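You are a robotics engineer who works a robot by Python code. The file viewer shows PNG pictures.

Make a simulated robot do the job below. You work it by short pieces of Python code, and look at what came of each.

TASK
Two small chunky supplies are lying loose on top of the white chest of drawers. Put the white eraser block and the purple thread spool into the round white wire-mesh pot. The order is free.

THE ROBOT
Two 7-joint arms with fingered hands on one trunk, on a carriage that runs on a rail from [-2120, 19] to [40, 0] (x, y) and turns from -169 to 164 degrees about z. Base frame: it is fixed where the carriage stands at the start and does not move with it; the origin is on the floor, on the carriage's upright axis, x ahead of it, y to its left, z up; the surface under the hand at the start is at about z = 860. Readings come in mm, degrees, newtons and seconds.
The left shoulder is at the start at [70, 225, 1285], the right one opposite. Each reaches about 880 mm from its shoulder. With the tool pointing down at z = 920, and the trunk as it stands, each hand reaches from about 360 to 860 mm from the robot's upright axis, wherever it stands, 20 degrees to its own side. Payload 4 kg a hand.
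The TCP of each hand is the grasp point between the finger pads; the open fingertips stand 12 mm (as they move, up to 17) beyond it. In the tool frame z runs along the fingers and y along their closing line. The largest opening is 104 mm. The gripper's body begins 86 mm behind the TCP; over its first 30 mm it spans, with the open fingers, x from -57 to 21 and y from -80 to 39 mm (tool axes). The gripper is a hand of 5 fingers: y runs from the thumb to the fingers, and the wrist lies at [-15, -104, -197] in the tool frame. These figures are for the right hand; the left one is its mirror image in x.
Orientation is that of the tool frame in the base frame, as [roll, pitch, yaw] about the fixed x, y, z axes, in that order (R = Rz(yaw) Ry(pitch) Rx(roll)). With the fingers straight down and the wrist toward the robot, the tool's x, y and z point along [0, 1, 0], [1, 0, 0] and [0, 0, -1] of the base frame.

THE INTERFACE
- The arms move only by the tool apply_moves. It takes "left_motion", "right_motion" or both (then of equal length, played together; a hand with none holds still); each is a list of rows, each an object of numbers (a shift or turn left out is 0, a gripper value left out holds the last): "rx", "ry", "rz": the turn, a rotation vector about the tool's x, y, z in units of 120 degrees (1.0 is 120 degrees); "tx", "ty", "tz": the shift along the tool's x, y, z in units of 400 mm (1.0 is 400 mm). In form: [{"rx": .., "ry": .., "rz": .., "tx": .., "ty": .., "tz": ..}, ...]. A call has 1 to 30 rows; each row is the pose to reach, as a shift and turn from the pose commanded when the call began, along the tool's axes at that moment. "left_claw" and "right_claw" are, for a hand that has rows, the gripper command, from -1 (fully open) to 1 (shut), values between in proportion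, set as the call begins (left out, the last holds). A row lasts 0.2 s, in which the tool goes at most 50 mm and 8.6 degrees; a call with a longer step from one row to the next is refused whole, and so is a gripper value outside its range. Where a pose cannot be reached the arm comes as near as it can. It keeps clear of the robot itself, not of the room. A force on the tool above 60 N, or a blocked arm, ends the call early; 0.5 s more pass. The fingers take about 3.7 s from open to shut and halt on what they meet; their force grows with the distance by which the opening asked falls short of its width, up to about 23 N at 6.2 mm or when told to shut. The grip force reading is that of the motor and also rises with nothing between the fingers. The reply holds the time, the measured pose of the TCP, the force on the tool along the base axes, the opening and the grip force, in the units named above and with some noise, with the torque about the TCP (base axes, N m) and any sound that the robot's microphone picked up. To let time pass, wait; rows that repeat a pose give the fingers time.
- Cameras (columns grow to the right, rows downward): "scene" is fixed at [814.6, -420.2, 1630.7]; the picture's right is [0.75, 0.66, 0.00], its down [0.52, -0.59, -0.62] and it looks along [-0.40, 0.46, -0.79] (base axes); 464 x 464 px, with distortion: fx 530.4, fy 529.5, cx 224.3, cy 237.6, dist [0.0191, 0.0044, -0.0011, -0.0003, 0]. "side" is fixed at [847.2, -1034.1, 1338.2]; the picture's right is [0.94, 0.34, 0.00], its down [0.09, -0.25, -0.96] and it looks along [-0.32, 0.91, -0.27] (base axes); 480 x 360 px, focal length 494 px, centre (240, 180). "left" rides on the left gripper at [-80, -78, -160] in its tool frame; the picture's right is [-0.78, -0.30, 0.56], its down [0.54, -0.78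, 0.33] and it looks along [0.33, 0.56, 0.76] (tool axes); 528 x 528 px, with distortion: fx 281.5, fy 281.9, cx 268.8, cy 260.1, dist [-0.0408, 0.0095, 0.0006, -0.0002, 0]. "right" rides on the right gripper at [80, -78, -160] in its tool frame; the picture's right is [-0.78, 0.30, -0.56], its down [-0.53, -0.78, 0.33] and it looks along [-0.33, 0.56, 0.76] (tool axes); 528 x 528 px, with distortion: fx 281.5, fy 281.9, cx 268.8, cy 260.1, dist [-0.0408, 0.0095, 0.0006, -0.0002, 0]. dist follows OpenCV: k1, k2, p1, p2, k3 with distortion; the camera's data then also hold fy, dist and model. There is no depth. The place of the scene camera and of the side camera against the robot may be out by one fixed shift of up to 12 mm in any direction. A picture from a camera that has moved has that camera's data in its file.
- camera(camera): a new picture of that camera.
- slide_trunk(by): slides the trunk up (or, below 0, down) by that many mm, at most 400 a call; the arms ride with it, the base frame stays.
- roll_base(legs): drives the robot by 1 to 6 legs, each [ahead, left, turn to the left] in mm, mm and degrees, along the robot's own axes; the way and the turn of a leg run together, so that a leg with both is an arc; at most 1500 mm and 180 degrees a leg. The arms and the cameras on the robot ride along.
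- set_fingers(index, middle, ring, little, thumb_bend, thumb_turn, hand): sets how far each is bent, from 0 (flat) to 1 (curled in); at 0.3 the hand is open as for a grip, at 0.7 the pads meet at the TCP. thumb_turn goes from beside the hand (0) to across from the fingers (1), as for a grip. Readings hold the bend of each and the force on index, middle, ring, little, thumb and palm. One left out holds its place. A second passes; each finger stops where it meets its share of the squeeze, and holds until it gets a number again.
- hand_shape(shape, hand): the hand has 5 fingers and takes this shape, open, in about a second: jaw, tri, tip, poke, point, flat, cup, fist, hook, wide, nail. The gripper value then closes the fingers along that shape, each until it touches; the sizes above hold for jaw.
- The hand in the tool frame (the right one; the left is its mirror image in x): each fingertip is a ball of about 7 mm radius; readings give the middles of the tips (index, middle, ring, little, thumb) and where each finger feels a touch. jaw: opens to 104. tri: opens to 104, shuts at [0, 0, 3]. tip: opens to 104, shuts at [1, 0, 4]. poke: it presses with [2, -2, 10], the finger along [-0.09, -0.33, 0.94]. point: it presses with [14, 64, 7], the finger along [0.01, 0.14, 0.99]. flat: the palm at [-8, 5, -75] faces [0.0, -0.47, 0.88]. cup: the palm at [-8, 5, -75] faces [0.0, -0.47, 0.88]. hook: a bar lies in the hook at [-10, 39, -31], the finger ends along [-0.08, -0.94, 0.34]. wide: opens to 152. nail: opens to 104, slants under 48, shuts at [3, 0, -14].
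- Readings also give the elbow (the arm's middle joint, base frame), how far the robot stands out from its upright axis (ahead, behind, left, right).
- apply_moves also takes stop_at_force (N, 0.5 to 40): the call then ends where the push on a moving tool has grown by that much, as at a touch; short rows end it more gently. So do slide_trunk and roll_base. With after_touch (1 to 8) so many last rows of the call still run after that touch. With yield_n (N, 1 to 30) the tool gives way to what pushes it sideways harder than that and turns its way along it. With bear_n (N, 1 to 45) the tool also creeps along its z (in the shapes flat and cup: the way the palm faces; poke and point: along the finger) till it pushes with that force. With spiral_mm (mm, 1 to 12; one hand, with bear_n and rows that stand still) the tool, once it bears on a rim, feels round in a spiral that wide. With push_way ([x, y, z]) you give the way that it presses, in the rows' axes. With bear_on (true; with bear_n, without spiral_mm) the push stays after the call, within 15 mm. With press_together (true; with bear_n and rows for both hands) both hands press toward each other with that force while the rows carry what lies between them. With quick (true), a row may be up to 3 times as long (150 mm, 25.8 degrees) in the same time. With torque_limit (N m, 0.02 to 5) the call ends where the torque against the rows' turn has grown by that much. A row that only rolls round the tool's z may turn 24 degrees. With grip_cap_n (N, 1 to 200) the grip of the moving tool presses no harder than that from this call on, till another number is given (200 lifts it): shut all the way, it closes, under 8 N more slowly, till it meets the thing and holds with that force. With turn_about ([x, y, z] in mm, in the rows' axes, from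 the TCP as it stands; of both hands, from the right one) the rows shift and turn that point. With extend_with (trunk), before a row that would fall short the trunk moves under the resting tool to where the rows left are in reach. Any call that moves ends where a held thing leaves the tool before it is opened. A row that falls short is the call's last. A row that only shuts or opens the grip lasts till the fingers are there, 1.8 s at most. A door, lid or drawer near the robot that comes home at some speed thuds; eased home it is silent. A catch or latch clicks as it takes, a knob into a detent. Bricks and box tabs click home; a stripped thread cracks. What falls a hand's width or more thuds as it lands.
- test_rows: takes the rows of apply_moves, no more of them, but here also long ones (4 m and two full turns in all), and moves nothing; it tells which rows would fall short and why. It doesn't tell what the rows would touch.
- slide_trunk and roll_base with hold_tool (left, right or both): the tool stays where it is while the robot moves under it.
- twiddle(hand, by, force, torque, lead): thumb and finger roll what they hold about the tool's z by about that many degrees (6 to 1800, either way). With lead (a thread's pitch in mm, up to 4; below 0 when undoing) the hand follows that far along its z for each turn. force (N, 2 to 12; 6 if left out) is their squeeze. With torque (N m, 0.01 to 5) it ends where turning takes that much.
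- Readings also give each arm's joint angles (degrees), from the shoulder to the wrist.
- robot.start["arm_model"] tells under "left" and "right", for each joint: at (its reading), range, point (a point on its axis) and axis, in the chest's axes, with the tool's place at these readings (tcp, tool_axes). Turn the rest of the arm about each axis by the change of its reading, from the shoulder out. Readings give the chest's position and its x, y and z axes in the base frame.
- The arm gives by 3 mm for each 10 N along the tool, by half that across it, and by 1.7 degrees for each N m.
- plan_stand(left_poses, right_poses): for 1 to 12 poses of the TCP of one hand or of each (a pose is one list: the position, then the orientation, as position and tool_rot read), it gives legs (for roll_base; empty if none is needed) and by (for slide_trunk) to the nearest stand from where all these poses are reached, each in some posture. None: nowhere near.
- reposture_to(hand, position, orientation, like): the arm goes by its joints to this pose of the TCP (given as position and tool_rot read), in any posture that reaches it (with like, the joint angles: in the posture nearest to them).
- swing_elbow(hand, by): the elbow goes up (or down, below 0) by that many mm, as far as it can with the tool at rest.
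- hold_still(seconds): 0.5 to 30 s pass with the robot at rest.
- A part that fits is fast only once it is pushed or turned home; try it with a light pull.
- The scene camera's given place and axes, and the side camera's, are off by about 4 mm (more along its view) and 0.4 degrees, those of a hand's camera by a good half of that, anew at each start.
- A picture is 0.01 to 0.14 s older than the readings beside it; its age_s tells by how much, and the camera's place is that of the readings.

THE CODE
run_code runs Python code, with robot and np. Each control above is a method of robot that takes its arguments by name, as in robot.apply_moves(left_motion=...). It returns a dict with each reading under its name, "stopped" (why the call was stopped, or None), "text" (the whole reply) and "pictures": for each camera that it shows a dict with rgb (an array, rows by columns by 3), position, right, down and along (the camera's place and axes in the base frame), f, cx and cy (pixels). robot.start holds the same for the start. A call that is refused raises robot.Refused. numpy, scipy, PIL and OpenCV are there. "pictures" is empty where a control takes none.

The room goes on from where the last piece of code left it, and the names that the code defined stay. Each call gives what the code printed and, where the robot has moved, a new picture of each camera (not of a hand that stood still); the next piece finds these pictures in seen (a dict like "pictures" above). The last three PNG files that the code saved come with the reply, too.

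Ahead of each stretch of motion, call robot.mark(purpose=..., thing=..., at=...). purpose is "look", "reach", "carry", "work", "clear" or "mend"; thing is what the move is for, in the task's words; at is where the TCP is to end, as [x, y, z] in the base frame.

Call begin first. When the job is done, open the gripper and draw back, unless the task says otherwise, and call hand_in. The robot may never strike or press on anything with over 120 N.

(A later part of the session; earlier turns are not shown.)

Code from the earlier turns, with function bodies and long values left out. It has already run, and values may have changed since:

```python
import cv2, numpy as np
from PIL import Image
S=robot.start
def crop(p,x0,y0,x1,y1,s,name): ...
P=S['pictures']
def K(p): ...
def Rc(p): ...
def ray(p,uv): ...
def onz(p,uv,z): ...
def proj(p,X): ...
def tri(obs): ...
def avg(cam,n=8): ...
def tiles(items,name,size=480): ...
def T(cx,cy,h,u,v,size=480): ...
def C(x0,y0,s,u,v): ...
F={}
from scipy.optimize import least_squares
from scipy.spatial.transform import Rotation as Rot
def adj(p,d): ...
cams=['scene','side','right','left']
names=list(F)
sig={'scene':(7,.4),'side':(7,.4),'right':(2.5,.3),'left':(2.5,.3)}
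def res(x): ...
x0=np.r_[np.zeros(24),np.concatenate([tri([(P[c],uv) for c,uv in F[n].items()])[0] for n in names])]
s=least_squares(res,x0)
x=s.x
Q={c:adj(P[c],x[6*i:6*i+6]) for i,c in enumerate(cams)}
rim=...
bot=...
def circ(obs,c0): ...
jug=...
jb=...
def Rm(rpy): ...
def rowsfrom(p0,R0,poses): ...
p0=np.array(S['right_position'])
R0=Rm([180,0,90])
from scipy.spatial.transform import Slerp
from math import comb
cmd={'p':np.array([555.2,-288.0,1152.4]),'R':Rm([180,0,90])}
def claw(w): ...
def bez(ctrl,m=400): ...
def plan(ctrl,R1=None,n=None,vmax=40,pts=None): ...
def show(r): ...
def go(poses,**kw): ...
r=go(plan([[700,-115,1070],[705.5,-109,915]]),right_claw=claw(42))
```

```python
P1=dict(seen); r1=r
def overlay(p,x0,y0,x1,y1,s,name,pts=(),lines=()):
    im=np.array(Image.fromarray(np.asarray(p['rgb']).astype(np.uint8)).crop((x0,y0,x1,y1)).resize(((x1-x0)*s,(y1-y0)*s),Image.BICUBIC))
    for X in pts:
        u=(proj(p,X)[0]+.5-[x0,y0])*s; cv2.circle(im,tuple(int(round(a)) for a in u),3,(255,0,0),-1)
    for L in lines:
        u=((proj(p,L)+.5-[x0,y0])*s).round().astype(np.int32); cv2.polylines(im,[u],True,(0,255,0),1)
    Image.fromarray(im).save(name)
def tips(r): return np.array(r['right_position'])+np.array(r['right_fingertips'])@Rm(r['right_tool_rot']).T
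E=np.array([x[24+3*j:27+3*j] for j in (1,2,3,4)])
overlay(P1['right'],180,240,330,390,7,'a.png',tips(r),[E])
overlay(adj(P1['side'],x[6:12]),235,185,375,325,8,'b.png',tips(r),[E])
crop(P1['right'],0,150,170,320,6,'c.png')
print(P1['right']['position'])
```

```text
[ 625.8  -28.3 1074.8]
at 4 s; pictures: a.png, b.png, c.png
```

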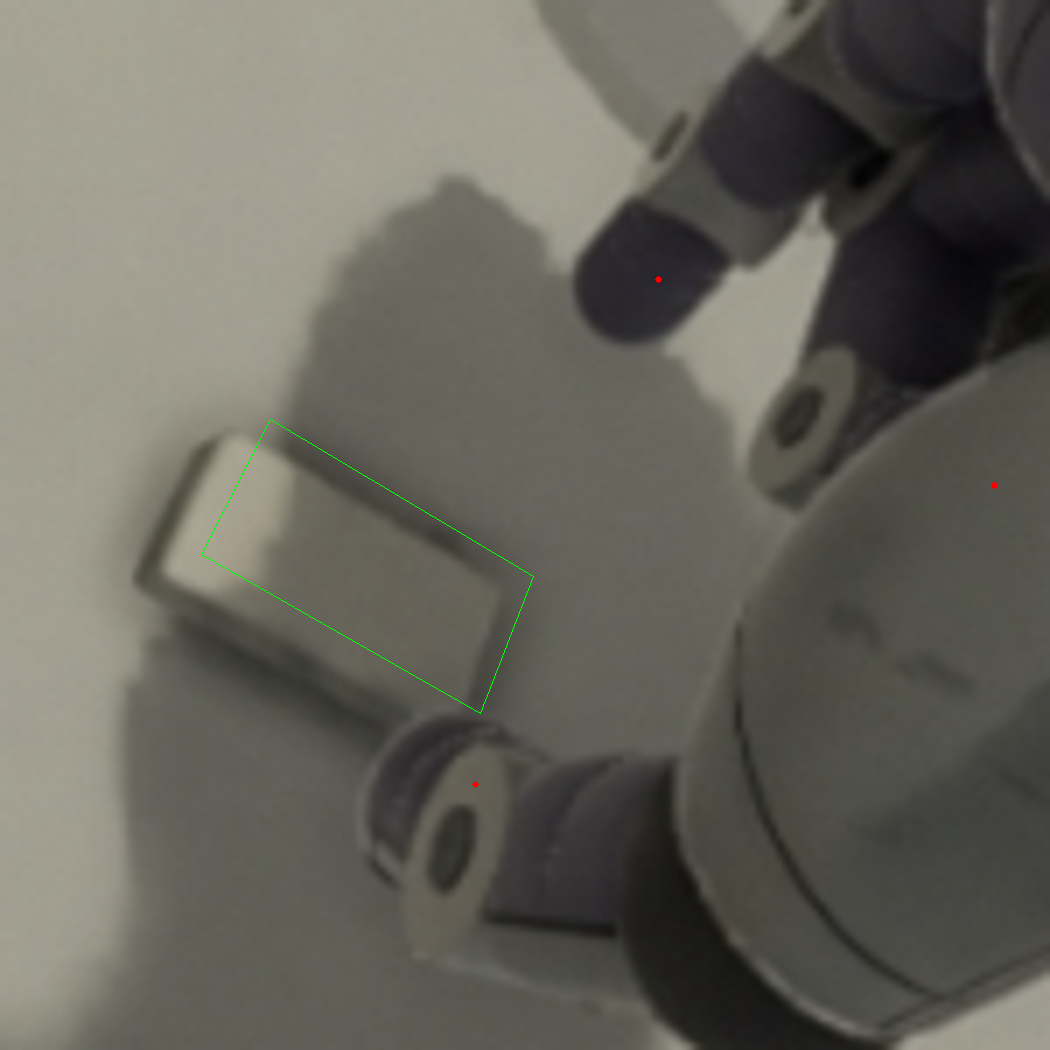

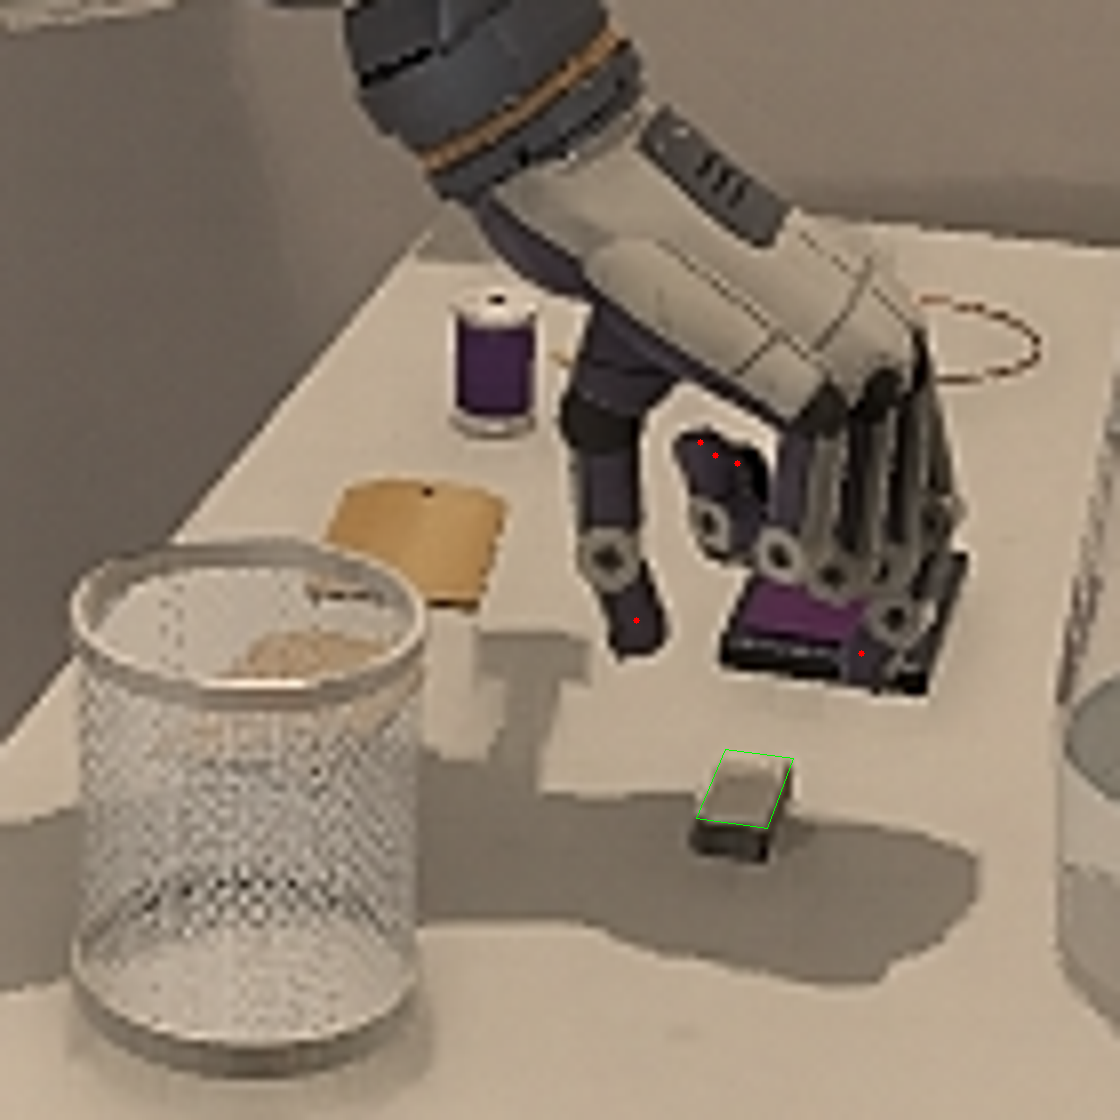

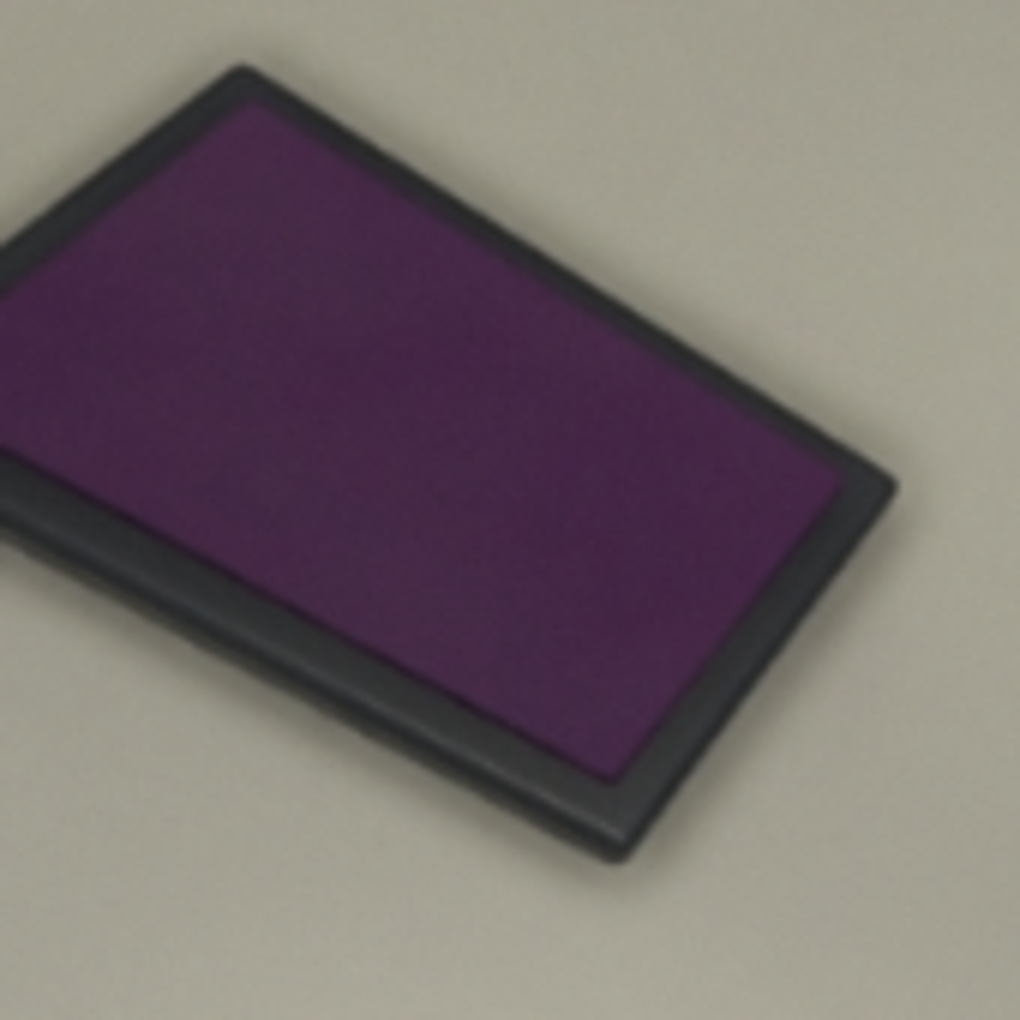

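```python
q=adj(P1['right'],x[12:18])
ob={'e_far_left':C(180,240,7,230,428),'e_near_left':C(180,240,7,157,570),'e_near_right':C(180,240,7,452,730),'e_far_right':C(180,240,7,503,583),
'pad_far_left':C(0,150,6,242,63),'pad_far_right':C(0,150,6,899,484),'pad_near_right':C(0,150,6,626,845)}
for n,uv in ob.items():
    print(n,tri([(q,uv),(Q['right'],F[n]['right'])]),onz(q,uv,869.5),'raw',tri([(P1['right'],uv),(P['right'],F[n]['right'])]))
overlay(q,180,240,330,390,7,'a.png',tips(r),[E])
```

```text
e_far_left (array([712.32, -89.34, 873.44]), [array([ 0.7, -0.8]), array([-0.4,  0.3])]) [713.13 -90.21 869.5 ] raw (array([709.69, -84.11, 873.49]), [array([-0.,  0.]), array([ 0., -0.])])
e_near_left (array([694.58, -89.01, 872.41]), [array([ 0.9, -0.9]), array([-0.5,  0.4])]) [694.64 -89.5  869.5 ] raw (array([692.2 , -83.88, 872.23]), [array([ 0., -0.]), array([0., 0.])])
e_near_right (array([ 693.72, -127.99,  873.3 ]), [array([ 0.4, -0.5]), array([-0.2,  0.2])]) [ 694.47 -129.58  869.5 ] raw (array([ 691.64, -122.63,  872.72]), [array([-0.3,  0.3]), array([ 0.2, -0.2])])
e_far_right (array([ 712.13, -127.64,  873.47]), [array([ 0.3, -0.4]), array([-0.2,  0.2])]) [ 713.32 -129.35  869.5 ] raw (array([ 709.86, -122.17,  873.03]), [array([-0.3,  0.3]), array([ 0.2, -0.2])])
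pad_far_left (array([738.6 ,  62.58, 869.5 ]), [array([ 0.5, -0.2]), array([-0.2,  0.1])]) [738.23  62.62 869.5 ] raw (array([731.53,  63.39, 876.21]), [array([-0.7,  0.5]), array([ 0.4, -0.2])])
pad_far_right (array([736.01, -21.24, 872.12]), [array([ 0.2, -0.3]), array([-0.1,  0.1])]) [737.09 -21.08 869.5 ] raw (array([731.9 , -16.85, 874.06]), [array([-0.4,  0.5]), array([ 0.3, -0.2])])
pad_near_right (array([681.35, -20.38, 871.25]), [array([ 0.9, -0.5]), array([-0.5,  0.1])]) [681.25 -20.01 869.5 ] raw (array([678.73, -15.77, 871.26]), [array([-0.6,  0.3]), array([ 0.3, -0.1])])
at 4 s; pictures: a.png
```

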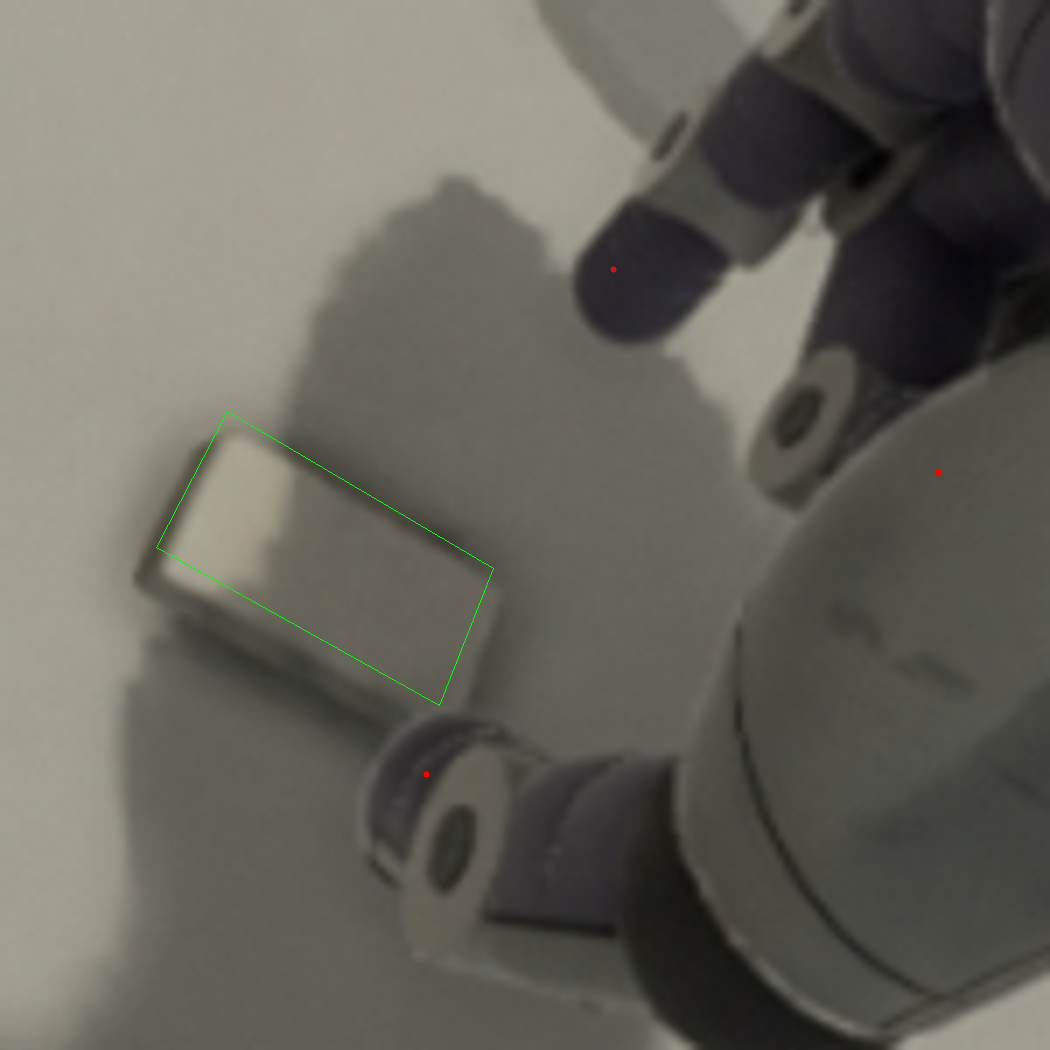

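```python
R0=Rm([180,0,90])
robot.mark(purpose='reach',thing='white eraser block',at=[704,-107.5,872])
poses=[(np.array([705.0,-108.3,905.]),R0),(np.array([704.5,-107.6,895.]),R0)]+[(np.array([704.3,-107.3,z]),R0) for z in (886,881,878,876,874.5,873,871.5,870.5)]
r=go(poses,stop_at_force=3,right_claw=claw(32))
```

```text
t 7.5 stopped stopped in row 10 (right hand): the force on the tool changed by as much as was asked; the commanded pose now lies on the row's line, as far along as the tool got
   right_position: [704.3, -105.9, 872.4]
   right_tool_rot: [179.9, 0.0, 90.0]
   right_wrist_force: [-1.3, 0.5, -0.4]
   right_ft_torque: [0.02, 0.01, 0.05]
   right_width: 32.0
   right_grasp_force: 0.0
   right_shape: tip
   right_bend: [0.57, 0.93, 0.95, 0.96, 0.58, 1.0]
   right_finger forces: [0.0, 0.0, 0.1, 0.0, 0.2, 0.0]
   right_fingertips: [[-0.4, 22.8, 4.1], [-9.3, -3.3, -47.1], [-25.0, -6.0, -54.8], [-35.8, -7.9, -62.2], [0.1, -24.3, 2.7]]
   right_joint angles: [54.5, 17.8, -63.8, 64.1, -152.3, 59.2, -132.3]
   right_elbow: [341.3, -313.5, 1099.3]
   right joints allow a turn about the tool's z of: [70.0, -30.0]
   trunk travel left (down, up): [-780.0, 160.0]
   robot x, y, heading: [-0.1, 3.4, -0.0]
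   chest position: [0.3, -0.0, 1285.0]
   stopped in row 10 (right hand): the force on the tool changed by as much as was asked; the commanded pose now lies on the row's line, as far along as the tool got
at 7 s; pictures: scene, right, side
```

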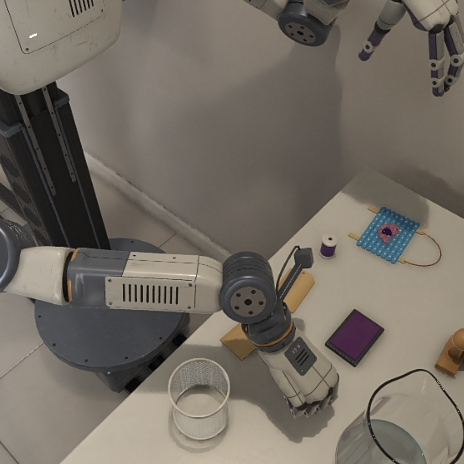

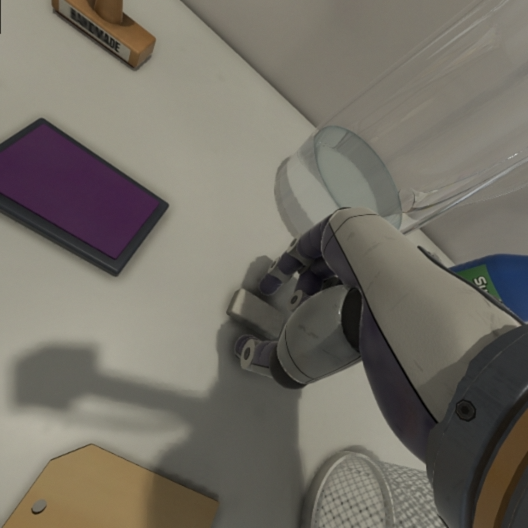

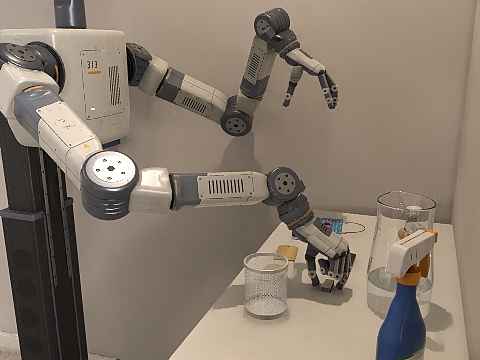

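```python
cmd['p']=np.array([704.3,-107.3,872.2]);cmd['R']=R0
r=go([(cmd['p']+[0,0,0.2],R0)],right_claw=1,grip_cap_n=6)
crop(robot.camera(camera='right')['pictures']['right'],190,240,340,390,6,'a.png')
```

```text
t 9.0 stopped None
   right_position: [704.4, -106.0, 872.5]
   right_tool_rot: [179.9, 0.0, 90.0]
   right_wrist_force: [-0.3, 0.5, 0.8]
   right_ft_torque: [-0.02, -0.04, -0.02]
   right_width: 13.9
   right_grasp_force: 6.0
   right_shape: tip
   right_bend: [0.63, 0.95, 0.98, 0.99, 0.65, 1.0]
   right_finger forces: [6.5, 0.1, 0.1, 0.0, 5.9, 0.0]
   right_fingertips: [[0.6, 14.3, 3.8], [-9.1, -3.0, -52.0], [-24.8, -6.7, -59.0], [-36.2, -8.5, -65.9], [-0.3, -15.1, 3.0]]
   right_touch: [[0.7, 11.3, 4.5], -, -, -, [-0.4, -8.6, 2.7]]
   right_joint angles: [54.5, 17.8, -63.8, 64.1, -152.3, 59.2, -132.3]
   right_elbow: [341.3, -313.5, 1099.3]
   right joints allow a turn about the tool's z of: [70.0, -30.0]
   trunk travel left (down, up): [-780.0, 160.0]
   robot x, y, heading: [-0.1, 3.4, -0.0]
   chest position: [0.3, -0.0, 1285.0]
at 9 s; pictures: scene, right, side, a.png
```

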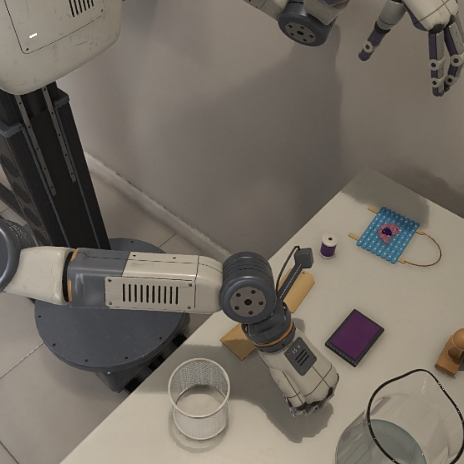

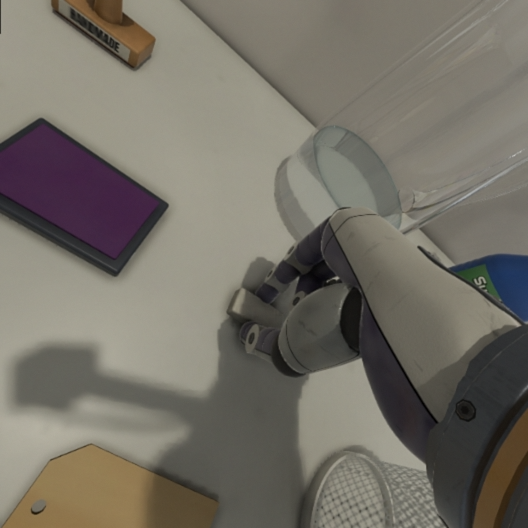

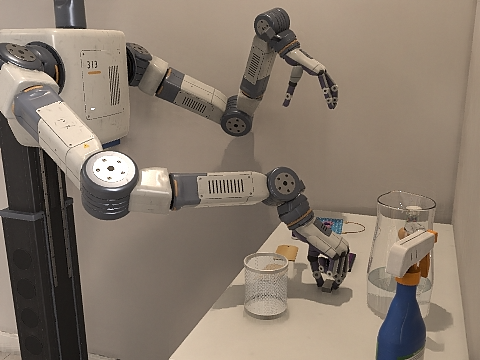

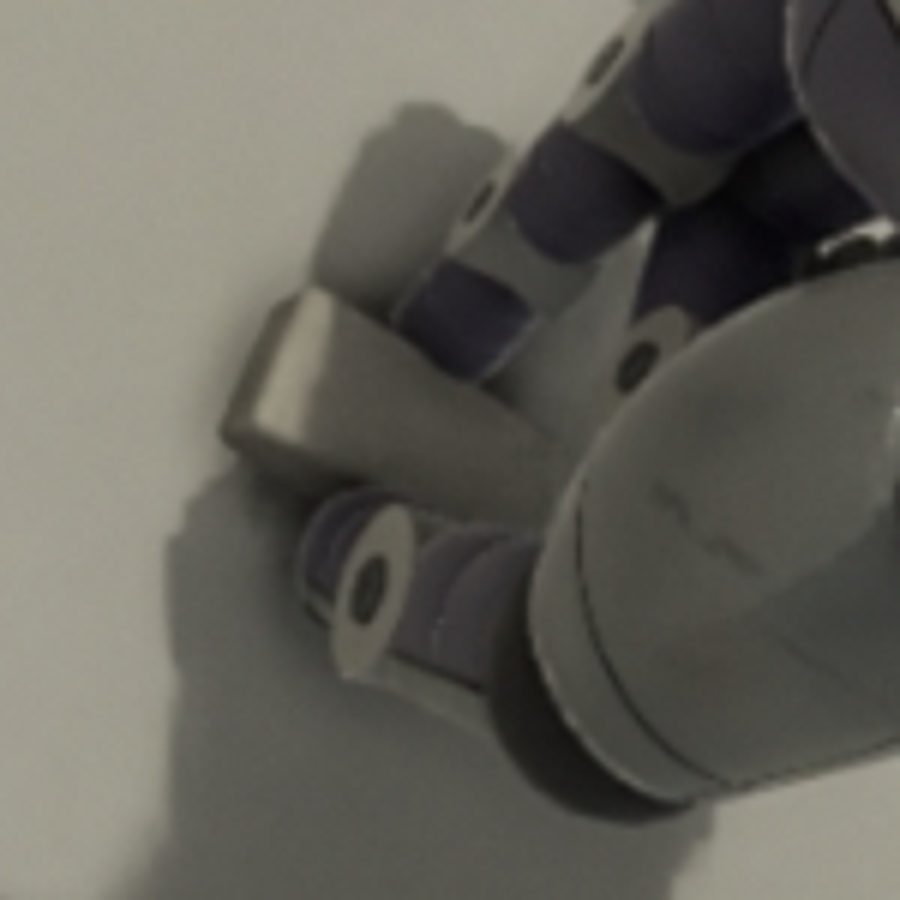

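```python
robot.mark(purpose='carry',thing='white eraser block',at=[605,-224,938])
poses=plan([[704.3,-107.3,990],[695,-120,1020],[605,-224,1030],[605,-224,982]],vmax=28)
r=go(poses)
P2=dict(r['pictures']) ; print(P2.keys())
def ring(c,rad,z): 
    a=np.linspace(0,2*np.pi,60); return np.c_[c[0]+rad*np.cos(a),c[1]+rad*np.sin(a),np.full(60,z)]
pr=robot.camera(camera='right')['pictures']['right']; ps=robot.camera(camera='side')['pictures']['side']
dr=x[12:18]*0.6
overlay(adj(pr,dr),150,220,350,420,5,'a.png',tips(r),[ring([609.5,-228],39.5,954.5),ring([609.5,-228],40,866.5)])
overlay(adj(ps,x[6:12]),200,170,340,330,7,'b.png',tips(r),[ring([609.5,-228],39.5,954.5)])
```

```text
t 11.5 stopped stopped in row 11 (right hand): the held thing left the tool; the commanded pose is now the measured one
   right_position: [640.4, -183.0, 1010.9]
   right_tool_rot: [179.8, -0.1, 89.9]
   right_wrist_force: [0.6, 1.3, 0.1]
   right_ft_torque: [-0.03, 0.03, -0.02]
   right_width: 3.2
   right_grasp_force: 0.1
   right_shape: tip
   right_bend: [0.68, 0.93, 0.96, 0.97, 0.69, 1.0]
   right_finger forces: [0.1, 0.0, 0.1, 0.0, 0.0, 0.0]
   right_fingertips: [[1.2, 9.5, 4.4], [-9.0, -4.0, -48.0], [-25.1, -7.0, -55.9], [-36.1, -7.6, -61.9], [-0.1, -8.7, 3.1]]
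   right_joint angles: [58.1, 37.6, -57.9, 95.6, -141.6, 77.4, -131.8]
   right_elbow: [312.6, -419.8, 1146.2]
   right joints allow a turn about the tool's z of: [140.0, -30.0]
   trunk travel left (down, up): [-780.0, 160.0]
   robot x, y, heading: [-0.1, 3.4, -0.0]
   chest position: [-1.3, -1.0, 1285.1]
   heard: thud
   stopped in row 11 (right hand): the held thing left the tool; the commanded pose is now the measured one
dict_keys([])
at 12 s; pictures: scene, right, side, a.png, b.png
```

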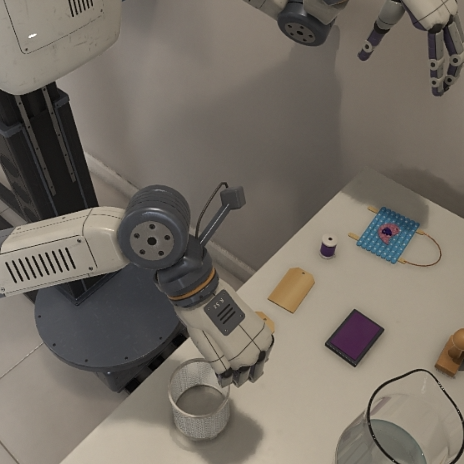

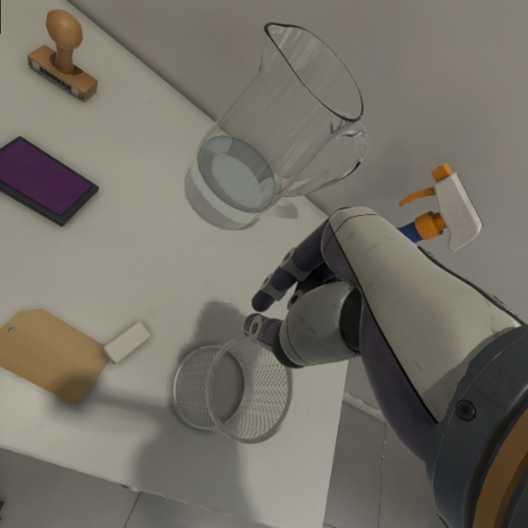

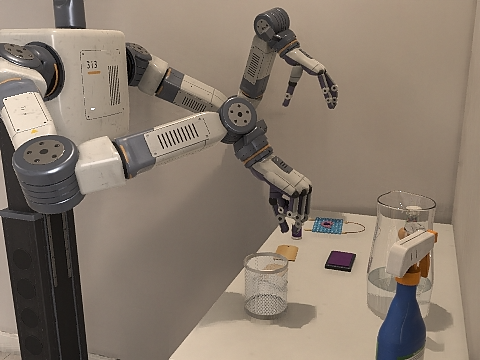

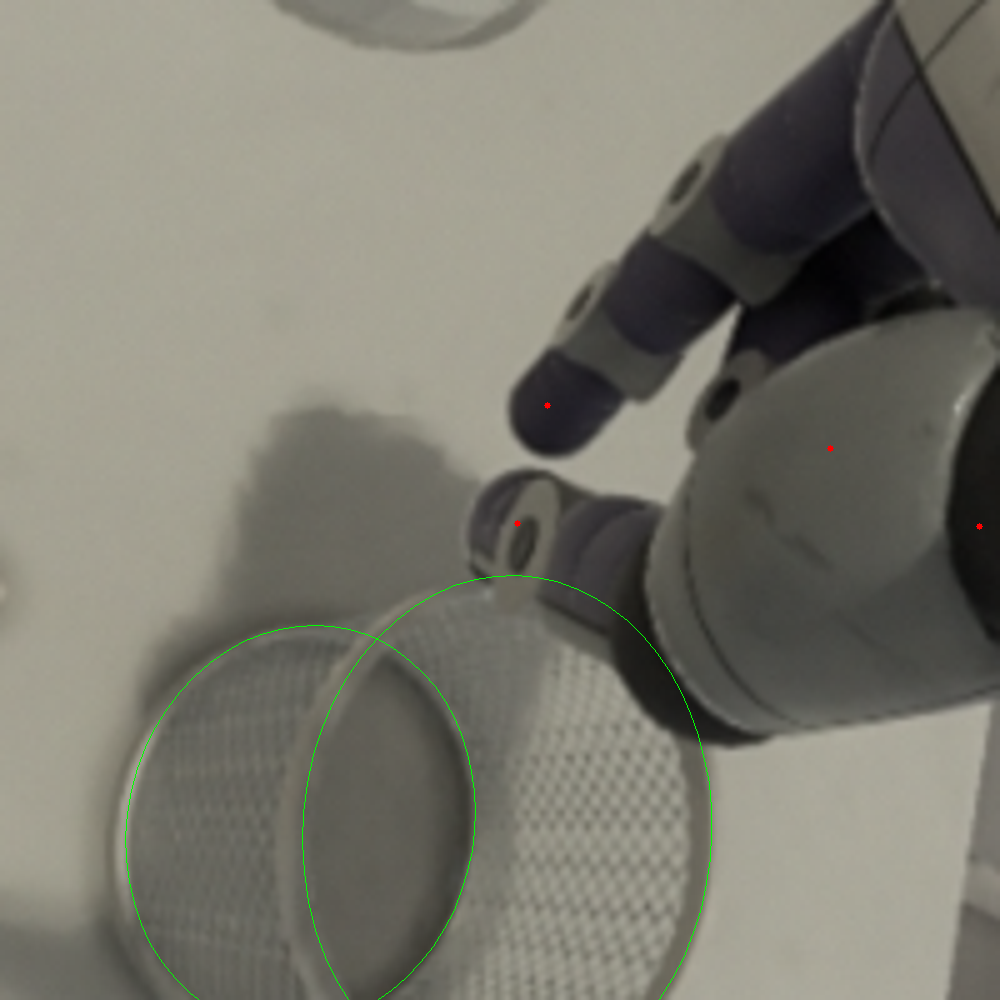

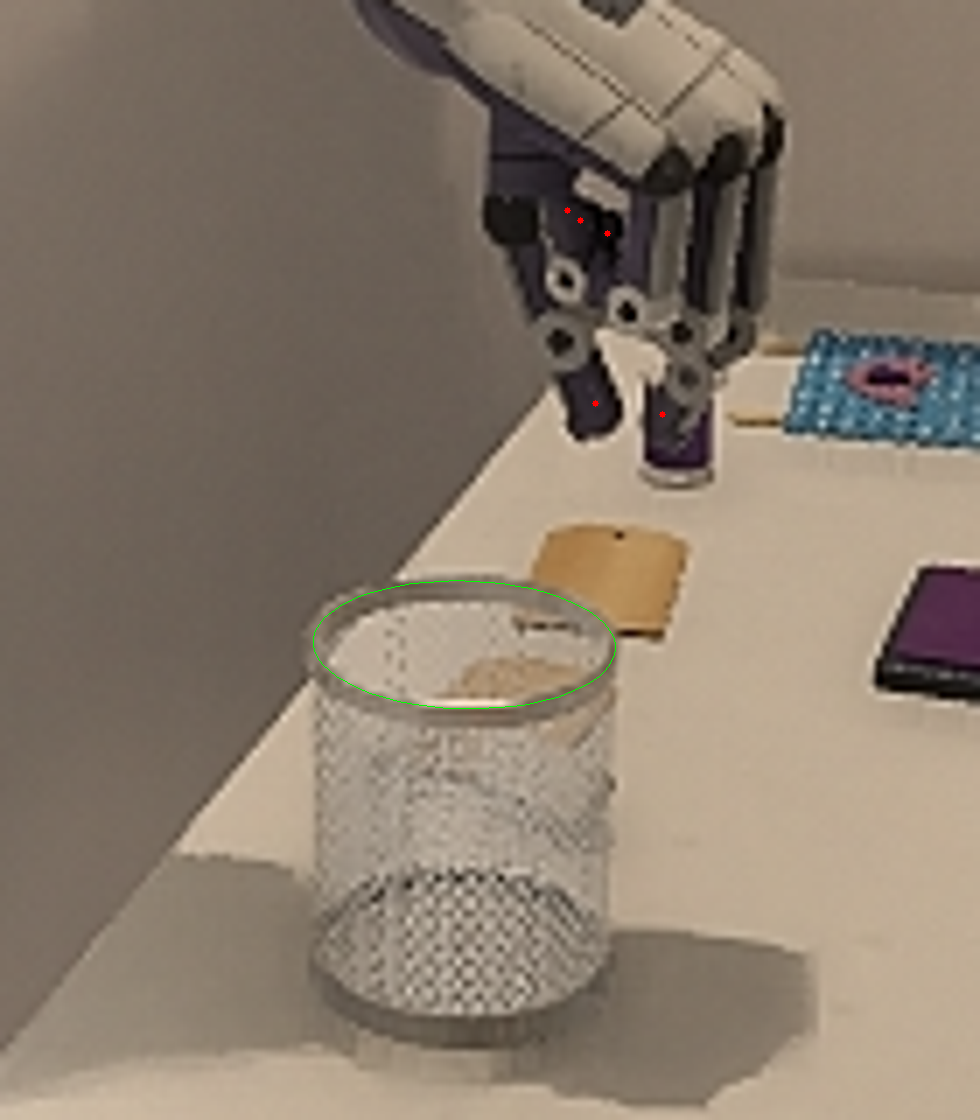

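```python
r3=r
pr3=avg('right',6); ps3=avg('side',6); pc3=avg('scene',6)
crop(pr3,87,305,167,385,12,'a.png')
crop(ps3,235,150,325,300,8,'b.png')
crop(P1['right'],190,290,260,360,14,'c.png')
```

```text
at 12 s; pictures: a.png, b.png, c.png
```

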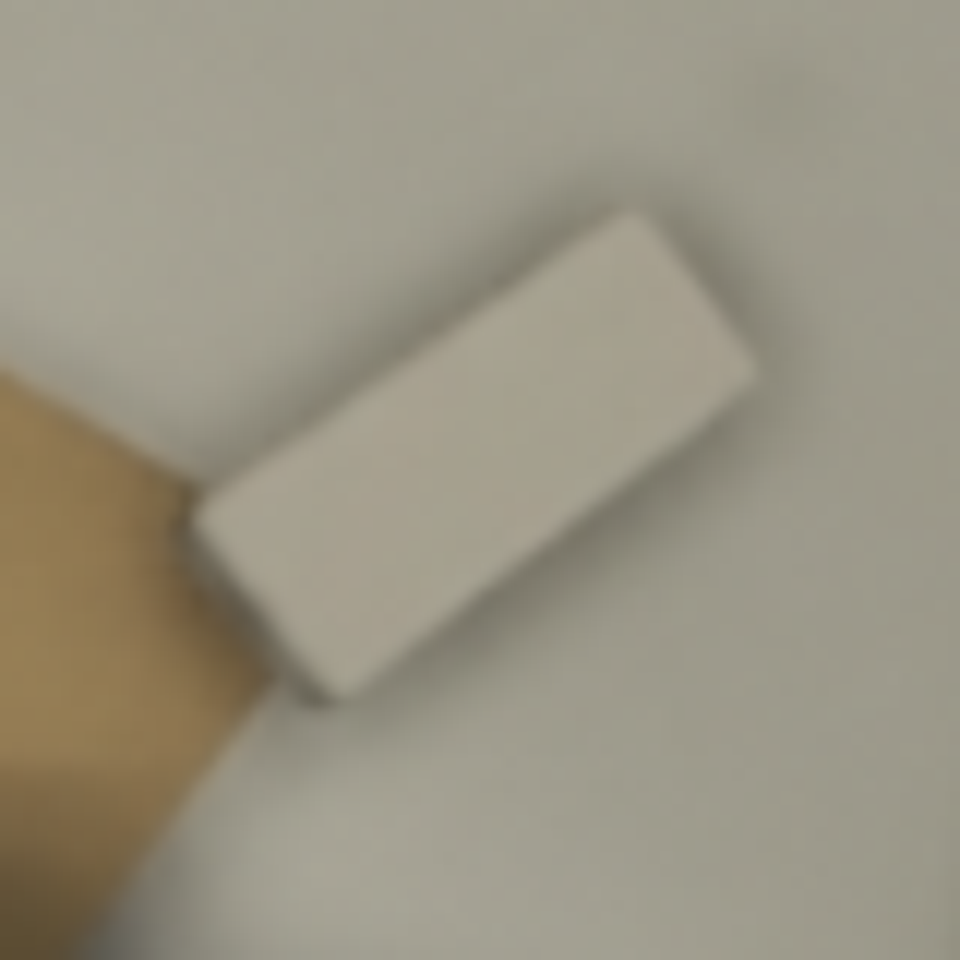

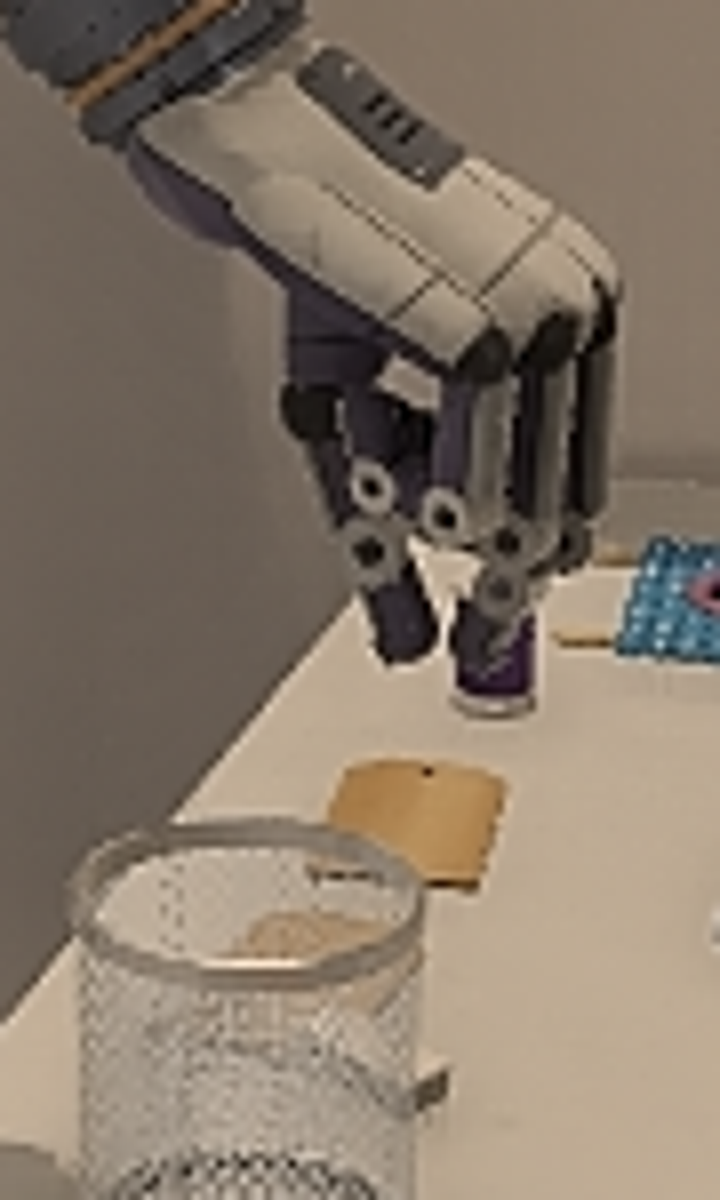

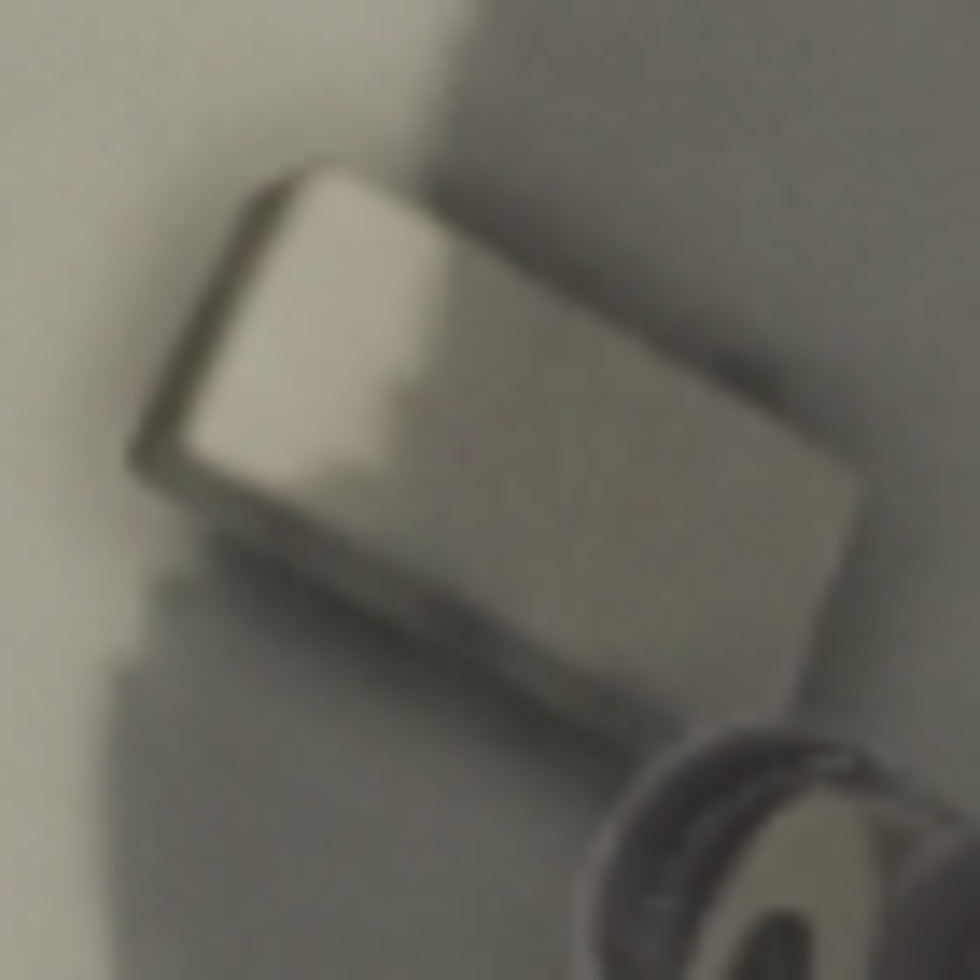

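```python
dr=x[12:18]*0.55
q3=adj(pr3,dr); s3=adj(ps3,x[6:12])
cs=[C(87,305,12,*a) for a in [(188,515),(634,198),(764,372),(342,706)]]
for z in (870,872):
    W=np.array([onz(q3,c,z) for c in cs]); print(W,W.mean(0)); d=(W[1]+W[2]-W[0]-W[3])/2; print(np.degrees(np.arctan2(d[1],d[0])),np.linalg.norm(d),np.linalg.norm(W[0]-W[3]),np.linalg.norm(W[1]-W[2]))
print('tag now',[onz(q3,np.array(a,float),862) for a in [(79,405),(12,330),(41,308),(103,345),(109,362)]])
print('tag before',[onz(Q['scene'],C(150,200,4,*a),862) for a in [(280,559),(461,478),(498,523),(368,641)]])
q1=adj(P1['right'],dr); print([onz(q1,np.array(a,float),862) for a in [(38,481),(81,432),(187,481)]])
print('corner',tri([(q3,cs[2]),(s3,C(235,150,8,415,1083))]),tri([(q3,cs[1]),(s3,C(235,150,8,448,1062))]))
# thickness
top=onz(q1,C(190,290,14,180,445),871)
for h in (8,9,10,11,12): print(h,(proj(q1,top-[0,0,h])[0]+.5-[190,290])*14)
# finger joints from side view
pt=np.array(r3['right_position']);Rt=Rm(r3['right_tool_rot'])
def ontool(p,uv,xt,pt,Rt):
    o,v=ray(p,uv);o=Rt.T@(o-pt);v=Rt.T@v;return o+v*(xt-o[0])/v[0]
for n,uv,xt in [('thumbIP',(370,550),-8),('thumbtip',(410,630),0),('thumb nail',(390,662),0),('thumbMCP',(310,410),3),('idxDIP',(503,590),-5),('idxtip',(476,640),1),('idx nail',(485,672),1),('midPIP',(570,548),-20),('ringPIP',(510,540),-37),('litPIP',(443,518),-52),('litDIP',(372,486),-48),('litMCP',(485,355),-48)]:
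    print(n,ontool(s3,C(235,150,8,*uv),xt,pt,Rt))
Q['r3']=q3
rim3=dict(rim); rim3['r3']=[C(150,220,5,*a) for a in [(285,850),(310,720),(400,610),(703,830),(690,930),(320,985)]]
print(circ({k:rim3[k] for k in ('r3','side','scene')},[608,-226,954,40]))
```

```text
[[ 598.75 -112.84  870.  ]
 [ 634.13 -128.99  870.  ]
 [ 626.4  -145.22  870.  ]
 [ 591.16 -129.81  870.  ]] [ 612.61 -129.22  870.  ]
-24.075068061767038 38.679636915943426 18.583704251781366 17.978736036742003
[[ 598.52 -112.78  872.  ]
 [ 633.67 -128.82  872.  ]
 [ 625.99 -144.95  872.  ]
 [ 590.98 -129.63  872.  ]] [ 612.29 -129.05  872.  ]
-24.075068061767098 38.4237897729197 18.460782011069888 17.85981536899706
tag now [array([ 551.61, -122.5 ,  862.  ]), array([583.31, -45.21, 862.  ]), array([607.83, -51.48, 862.  ]), array([ 601.82, -112.55,  862.  ]), array([ 590.88, -125.22,  862.  ])]
tag before [array([ 552.51, -122.54,  862.  ]), array([584.05, -46.22, 862.  ]), array([608.12, -52.56, 862.  ]), array([ 601.57, -126.42,  862.  ])]
[array([579.86, -45.78, 862.  ]), array([605.19, -52.15, 862.  ]), array([ 598.29, -125.8 ,  862.  ])]
corner (array([ 627.67, -145.  ,  869.21]), [array([ 0.3, -1.2]), array([-0.6,  0.1])]) (array([ 633.92, -129.25,  868.78]), [array([-0.1,  0.5]), array([ 0.2, -0. ])])
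8 [125.72 468.64]
9 [119.17 471.52]
10 [112.67 474.37]
11 [106.21 477.21]
12 [ 99.8  480.02]
thumbIP [ -8.   -14.01 -16.44]
thumbtip [ 0.   -6.17  5.19]
thumb nail [  0.   -10.84  13.79]
thumbMCP [  3.  -32.  -45.2]
idxDIP [-5.   16.88 -9.31]
idxtip [1.   9.41 6.08]
idx nail [ 1.   11.75 13.74]
midPIP [-20.    35.35 -26.82]
ringPIP [-37.    25.52 -33.31]
litPIP [-52.    14.01 -42.1 ]
litDIP [-48.    -3.09 -46.22]
litMCP [-48.    21.45 -78.67]
(array([ 609.47, -226.53,  953.41,   39.44]), array([ 1.08,  1.42,  1.2 ,  0.21,  0.5 ,  0.36,  0.66, -0.29, -0.28,
       -1.44, -1.58, -0.56, -0.89,  0.69,  0.11,  0.32,  0.2 , -1.72]))
at 12 s; pictures: none, as the robot has not moved
```

```python
pt0=np.array(S['right_position']);Rt0=Rm(S['right_tool_rot'])
for n,uv in [('ring top',(153,380)),('ring a',(197,440)),('ring low',(213,470)),('heel1',(240,482)),('heel2',(280,517)),('heel3',(320,540)),('thumb root',(350,567)),('thumbMCP',(330,655)),('tip',(312,808))]:
    print(n,[ontool(Q['side'],C(130,0,5,*uv),xt,pt0,Rt0) for xt in (-45,-30,-15,0)])
for n,uv in [('ring low',(95,143)),('heel1',(135,180)),('heel2',(175,228)),('heel3',(235,246)),('thumb root',(288,300))]:
    print(n,[ontool(s3,C(235,150,8,*uv),xt,pt,Rt) for xt in (-45,-30,-15,0)])
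def Rg(yaw,tilt=0,tx=0): return Rm([180,0,90+yaw])@Rot.from_euler('yx',[tilt,tx],degrees=True).as_matrix()
for tilt in (0,-10,-20):
    R=Rg(66,tilt); print(tilt,'wrist',R@[-15,-104,-197])
    print(robot.test_rows(right_motion=rowsfrom(cmd['p'],cmd['R'],[([625,-140,960],Rg(40,tilt/2)),([613,-129,900],R),([613,-129,855],R)]))['text'])
```

```text
ring top [array([ -45.  ,  -89.63, -138.3 ]), array([ -30.  ,  -97.88, -137.31]), array([ -15.  , -106.13, -136.31]), array([   0.  , -114.38, -135.31])]
ring a [array([ -45.  ,  -75.16, -120.28]), array([ -30.  ,  -83.1 , -118.89]), array([ -15.  ,  -91.04, -117.5 ]), array([   0.  ,  -98.97, -116.11])]
ring low [array([ -45.  ,  -70.01, -111.2 ]), array([ -30.  ,  -77.83, -109.62]), array([ -15.  ,  -85.66, -108.03]), array([   0.  ,  -93.49, -106.45])]
heel1 [array([ -45.  ,  -60.81, -107.78]), array([ -30.  ,  -68.44, -106.13]), array([ -15.  ,  -76.06, -104.47]), array([   0.  ,  -83.69, -102.82])]
heel2 [array([-45.  , -47.46, -97.46]), array([-30.  , -54.8 , -95.58]), array([-15.  , -62.14, -93.7 ]), array([  0.  , -69.48, -91.82])]
heel3 [array([-45.  , -34.05, -90.88]), array([-30.  , -41.1 , -88.86]), array([-15.  , -48.15, -86.84]), array([  0.  , -55.2 , -84.82])]
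thumb root [array([-45.  , -24.14, -82.97]), array([-30.  , -30.98, -80.78]), array([-15.  , -37.81, -78.59]), array([  0.  , -44.65, -76.4 ])]
thumbMCP [array([-45.  , -31.72, -55.2 ]), array([-30.  , -38.72, -52.41]), array([-15.  , -45.72, -49.62]), array([  0.  , -52.72, -46.83])]
tip [array([-45.  , -39.47,  -5.61]), array([-30.  , -46.63,  -1.76]), array([-15. , -53.8,   2.1]), array([  0.  , -60.97,   5.96])]
ring low [array([ -45.  ,  -68.27, -117.77]), array([ -30.  ,  -73.49, -113.82]), array([ -15.  ,  -78.72, -109.88]), array([   0.  ,  -83.95, -105.94])]
heel1 [array([ -45.  ,  -58.96, -110.11]), array([ -30.  ,  -64.01, -106.03]), array([ -15.  ,  -69.06, -101.94]), array([  0.  , -74.11, -97.85])]
heel2 [array([-45.  , -49.66, -99.97]), array([-30.  , -54.54, -95.7 ]), array([-15.  , -59.41, -91.42]), array([  0.  , -64.29, -87.14])]
heel3 [array([-45.  , -35.82, -97.09]), array([-30.  , -40.44, -92.76]), array([-15.  , -45.06, -88.43]), array([  0.  , -49.68, -84.1 ])]
thumb root [array([-45.  , -23.6 , -85.92]), array([-30.  , -27.99, -81.38]), array([-15.  , -32.38, -76.84]), array([  0.  , -36.77, -72.3 ])]
0 wrist [ -28.6  -101.11  197.  ]
right hand would fall short: row 2, 3 (row 2: joint 7 at its end (1 is at the shoulder); short by 54.0 mm and 23.0 degrees; another posture of the arm reaches the last pose; with extend_with the robot looks for a place from which the rows are in reach)
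right fingertips at the last pose, as now bent (base frame): [[615.0, -121.0, 851.0], [620.0, -135.0, 902.0], [633.0, -145.0, 911.0], [643.0, -150.0, 917.0], [610.0, -135.0, 852.0]]
-10 wrist [-60.06 -87.1  196.61]
right hand would fall short: row 2, 3 (row 2: joint 7 at its end (1 is at the shoulder); short by 22.0 mm and 11.0 degrees; another posture of the arm reaches the last pose; with extend_with the robot looks for a place from which the rows are in reach)
right fingertips at the last pose, as now bent (base frame): [[616.0, -122.0, 851.0], [612.0, -132.0, 903.0], [624.0, -141.0, 915.0], [633.0, -145.0, 923.0], [610.0, -136.0, 852.0]]
-20 wrist [-90.98 -73.34 190.25]
every row is in reach
right fingertips at the last pose, as now bent (base frame): [[616.0, -122.0, 851.0], [605.0, -129.0, 902.0], [614.0, -136.0, 916.0], [622.0, -141.0, 926.0], [611.0, -136.0, 852.0]]
at 12 s; pictures: scene, side
```

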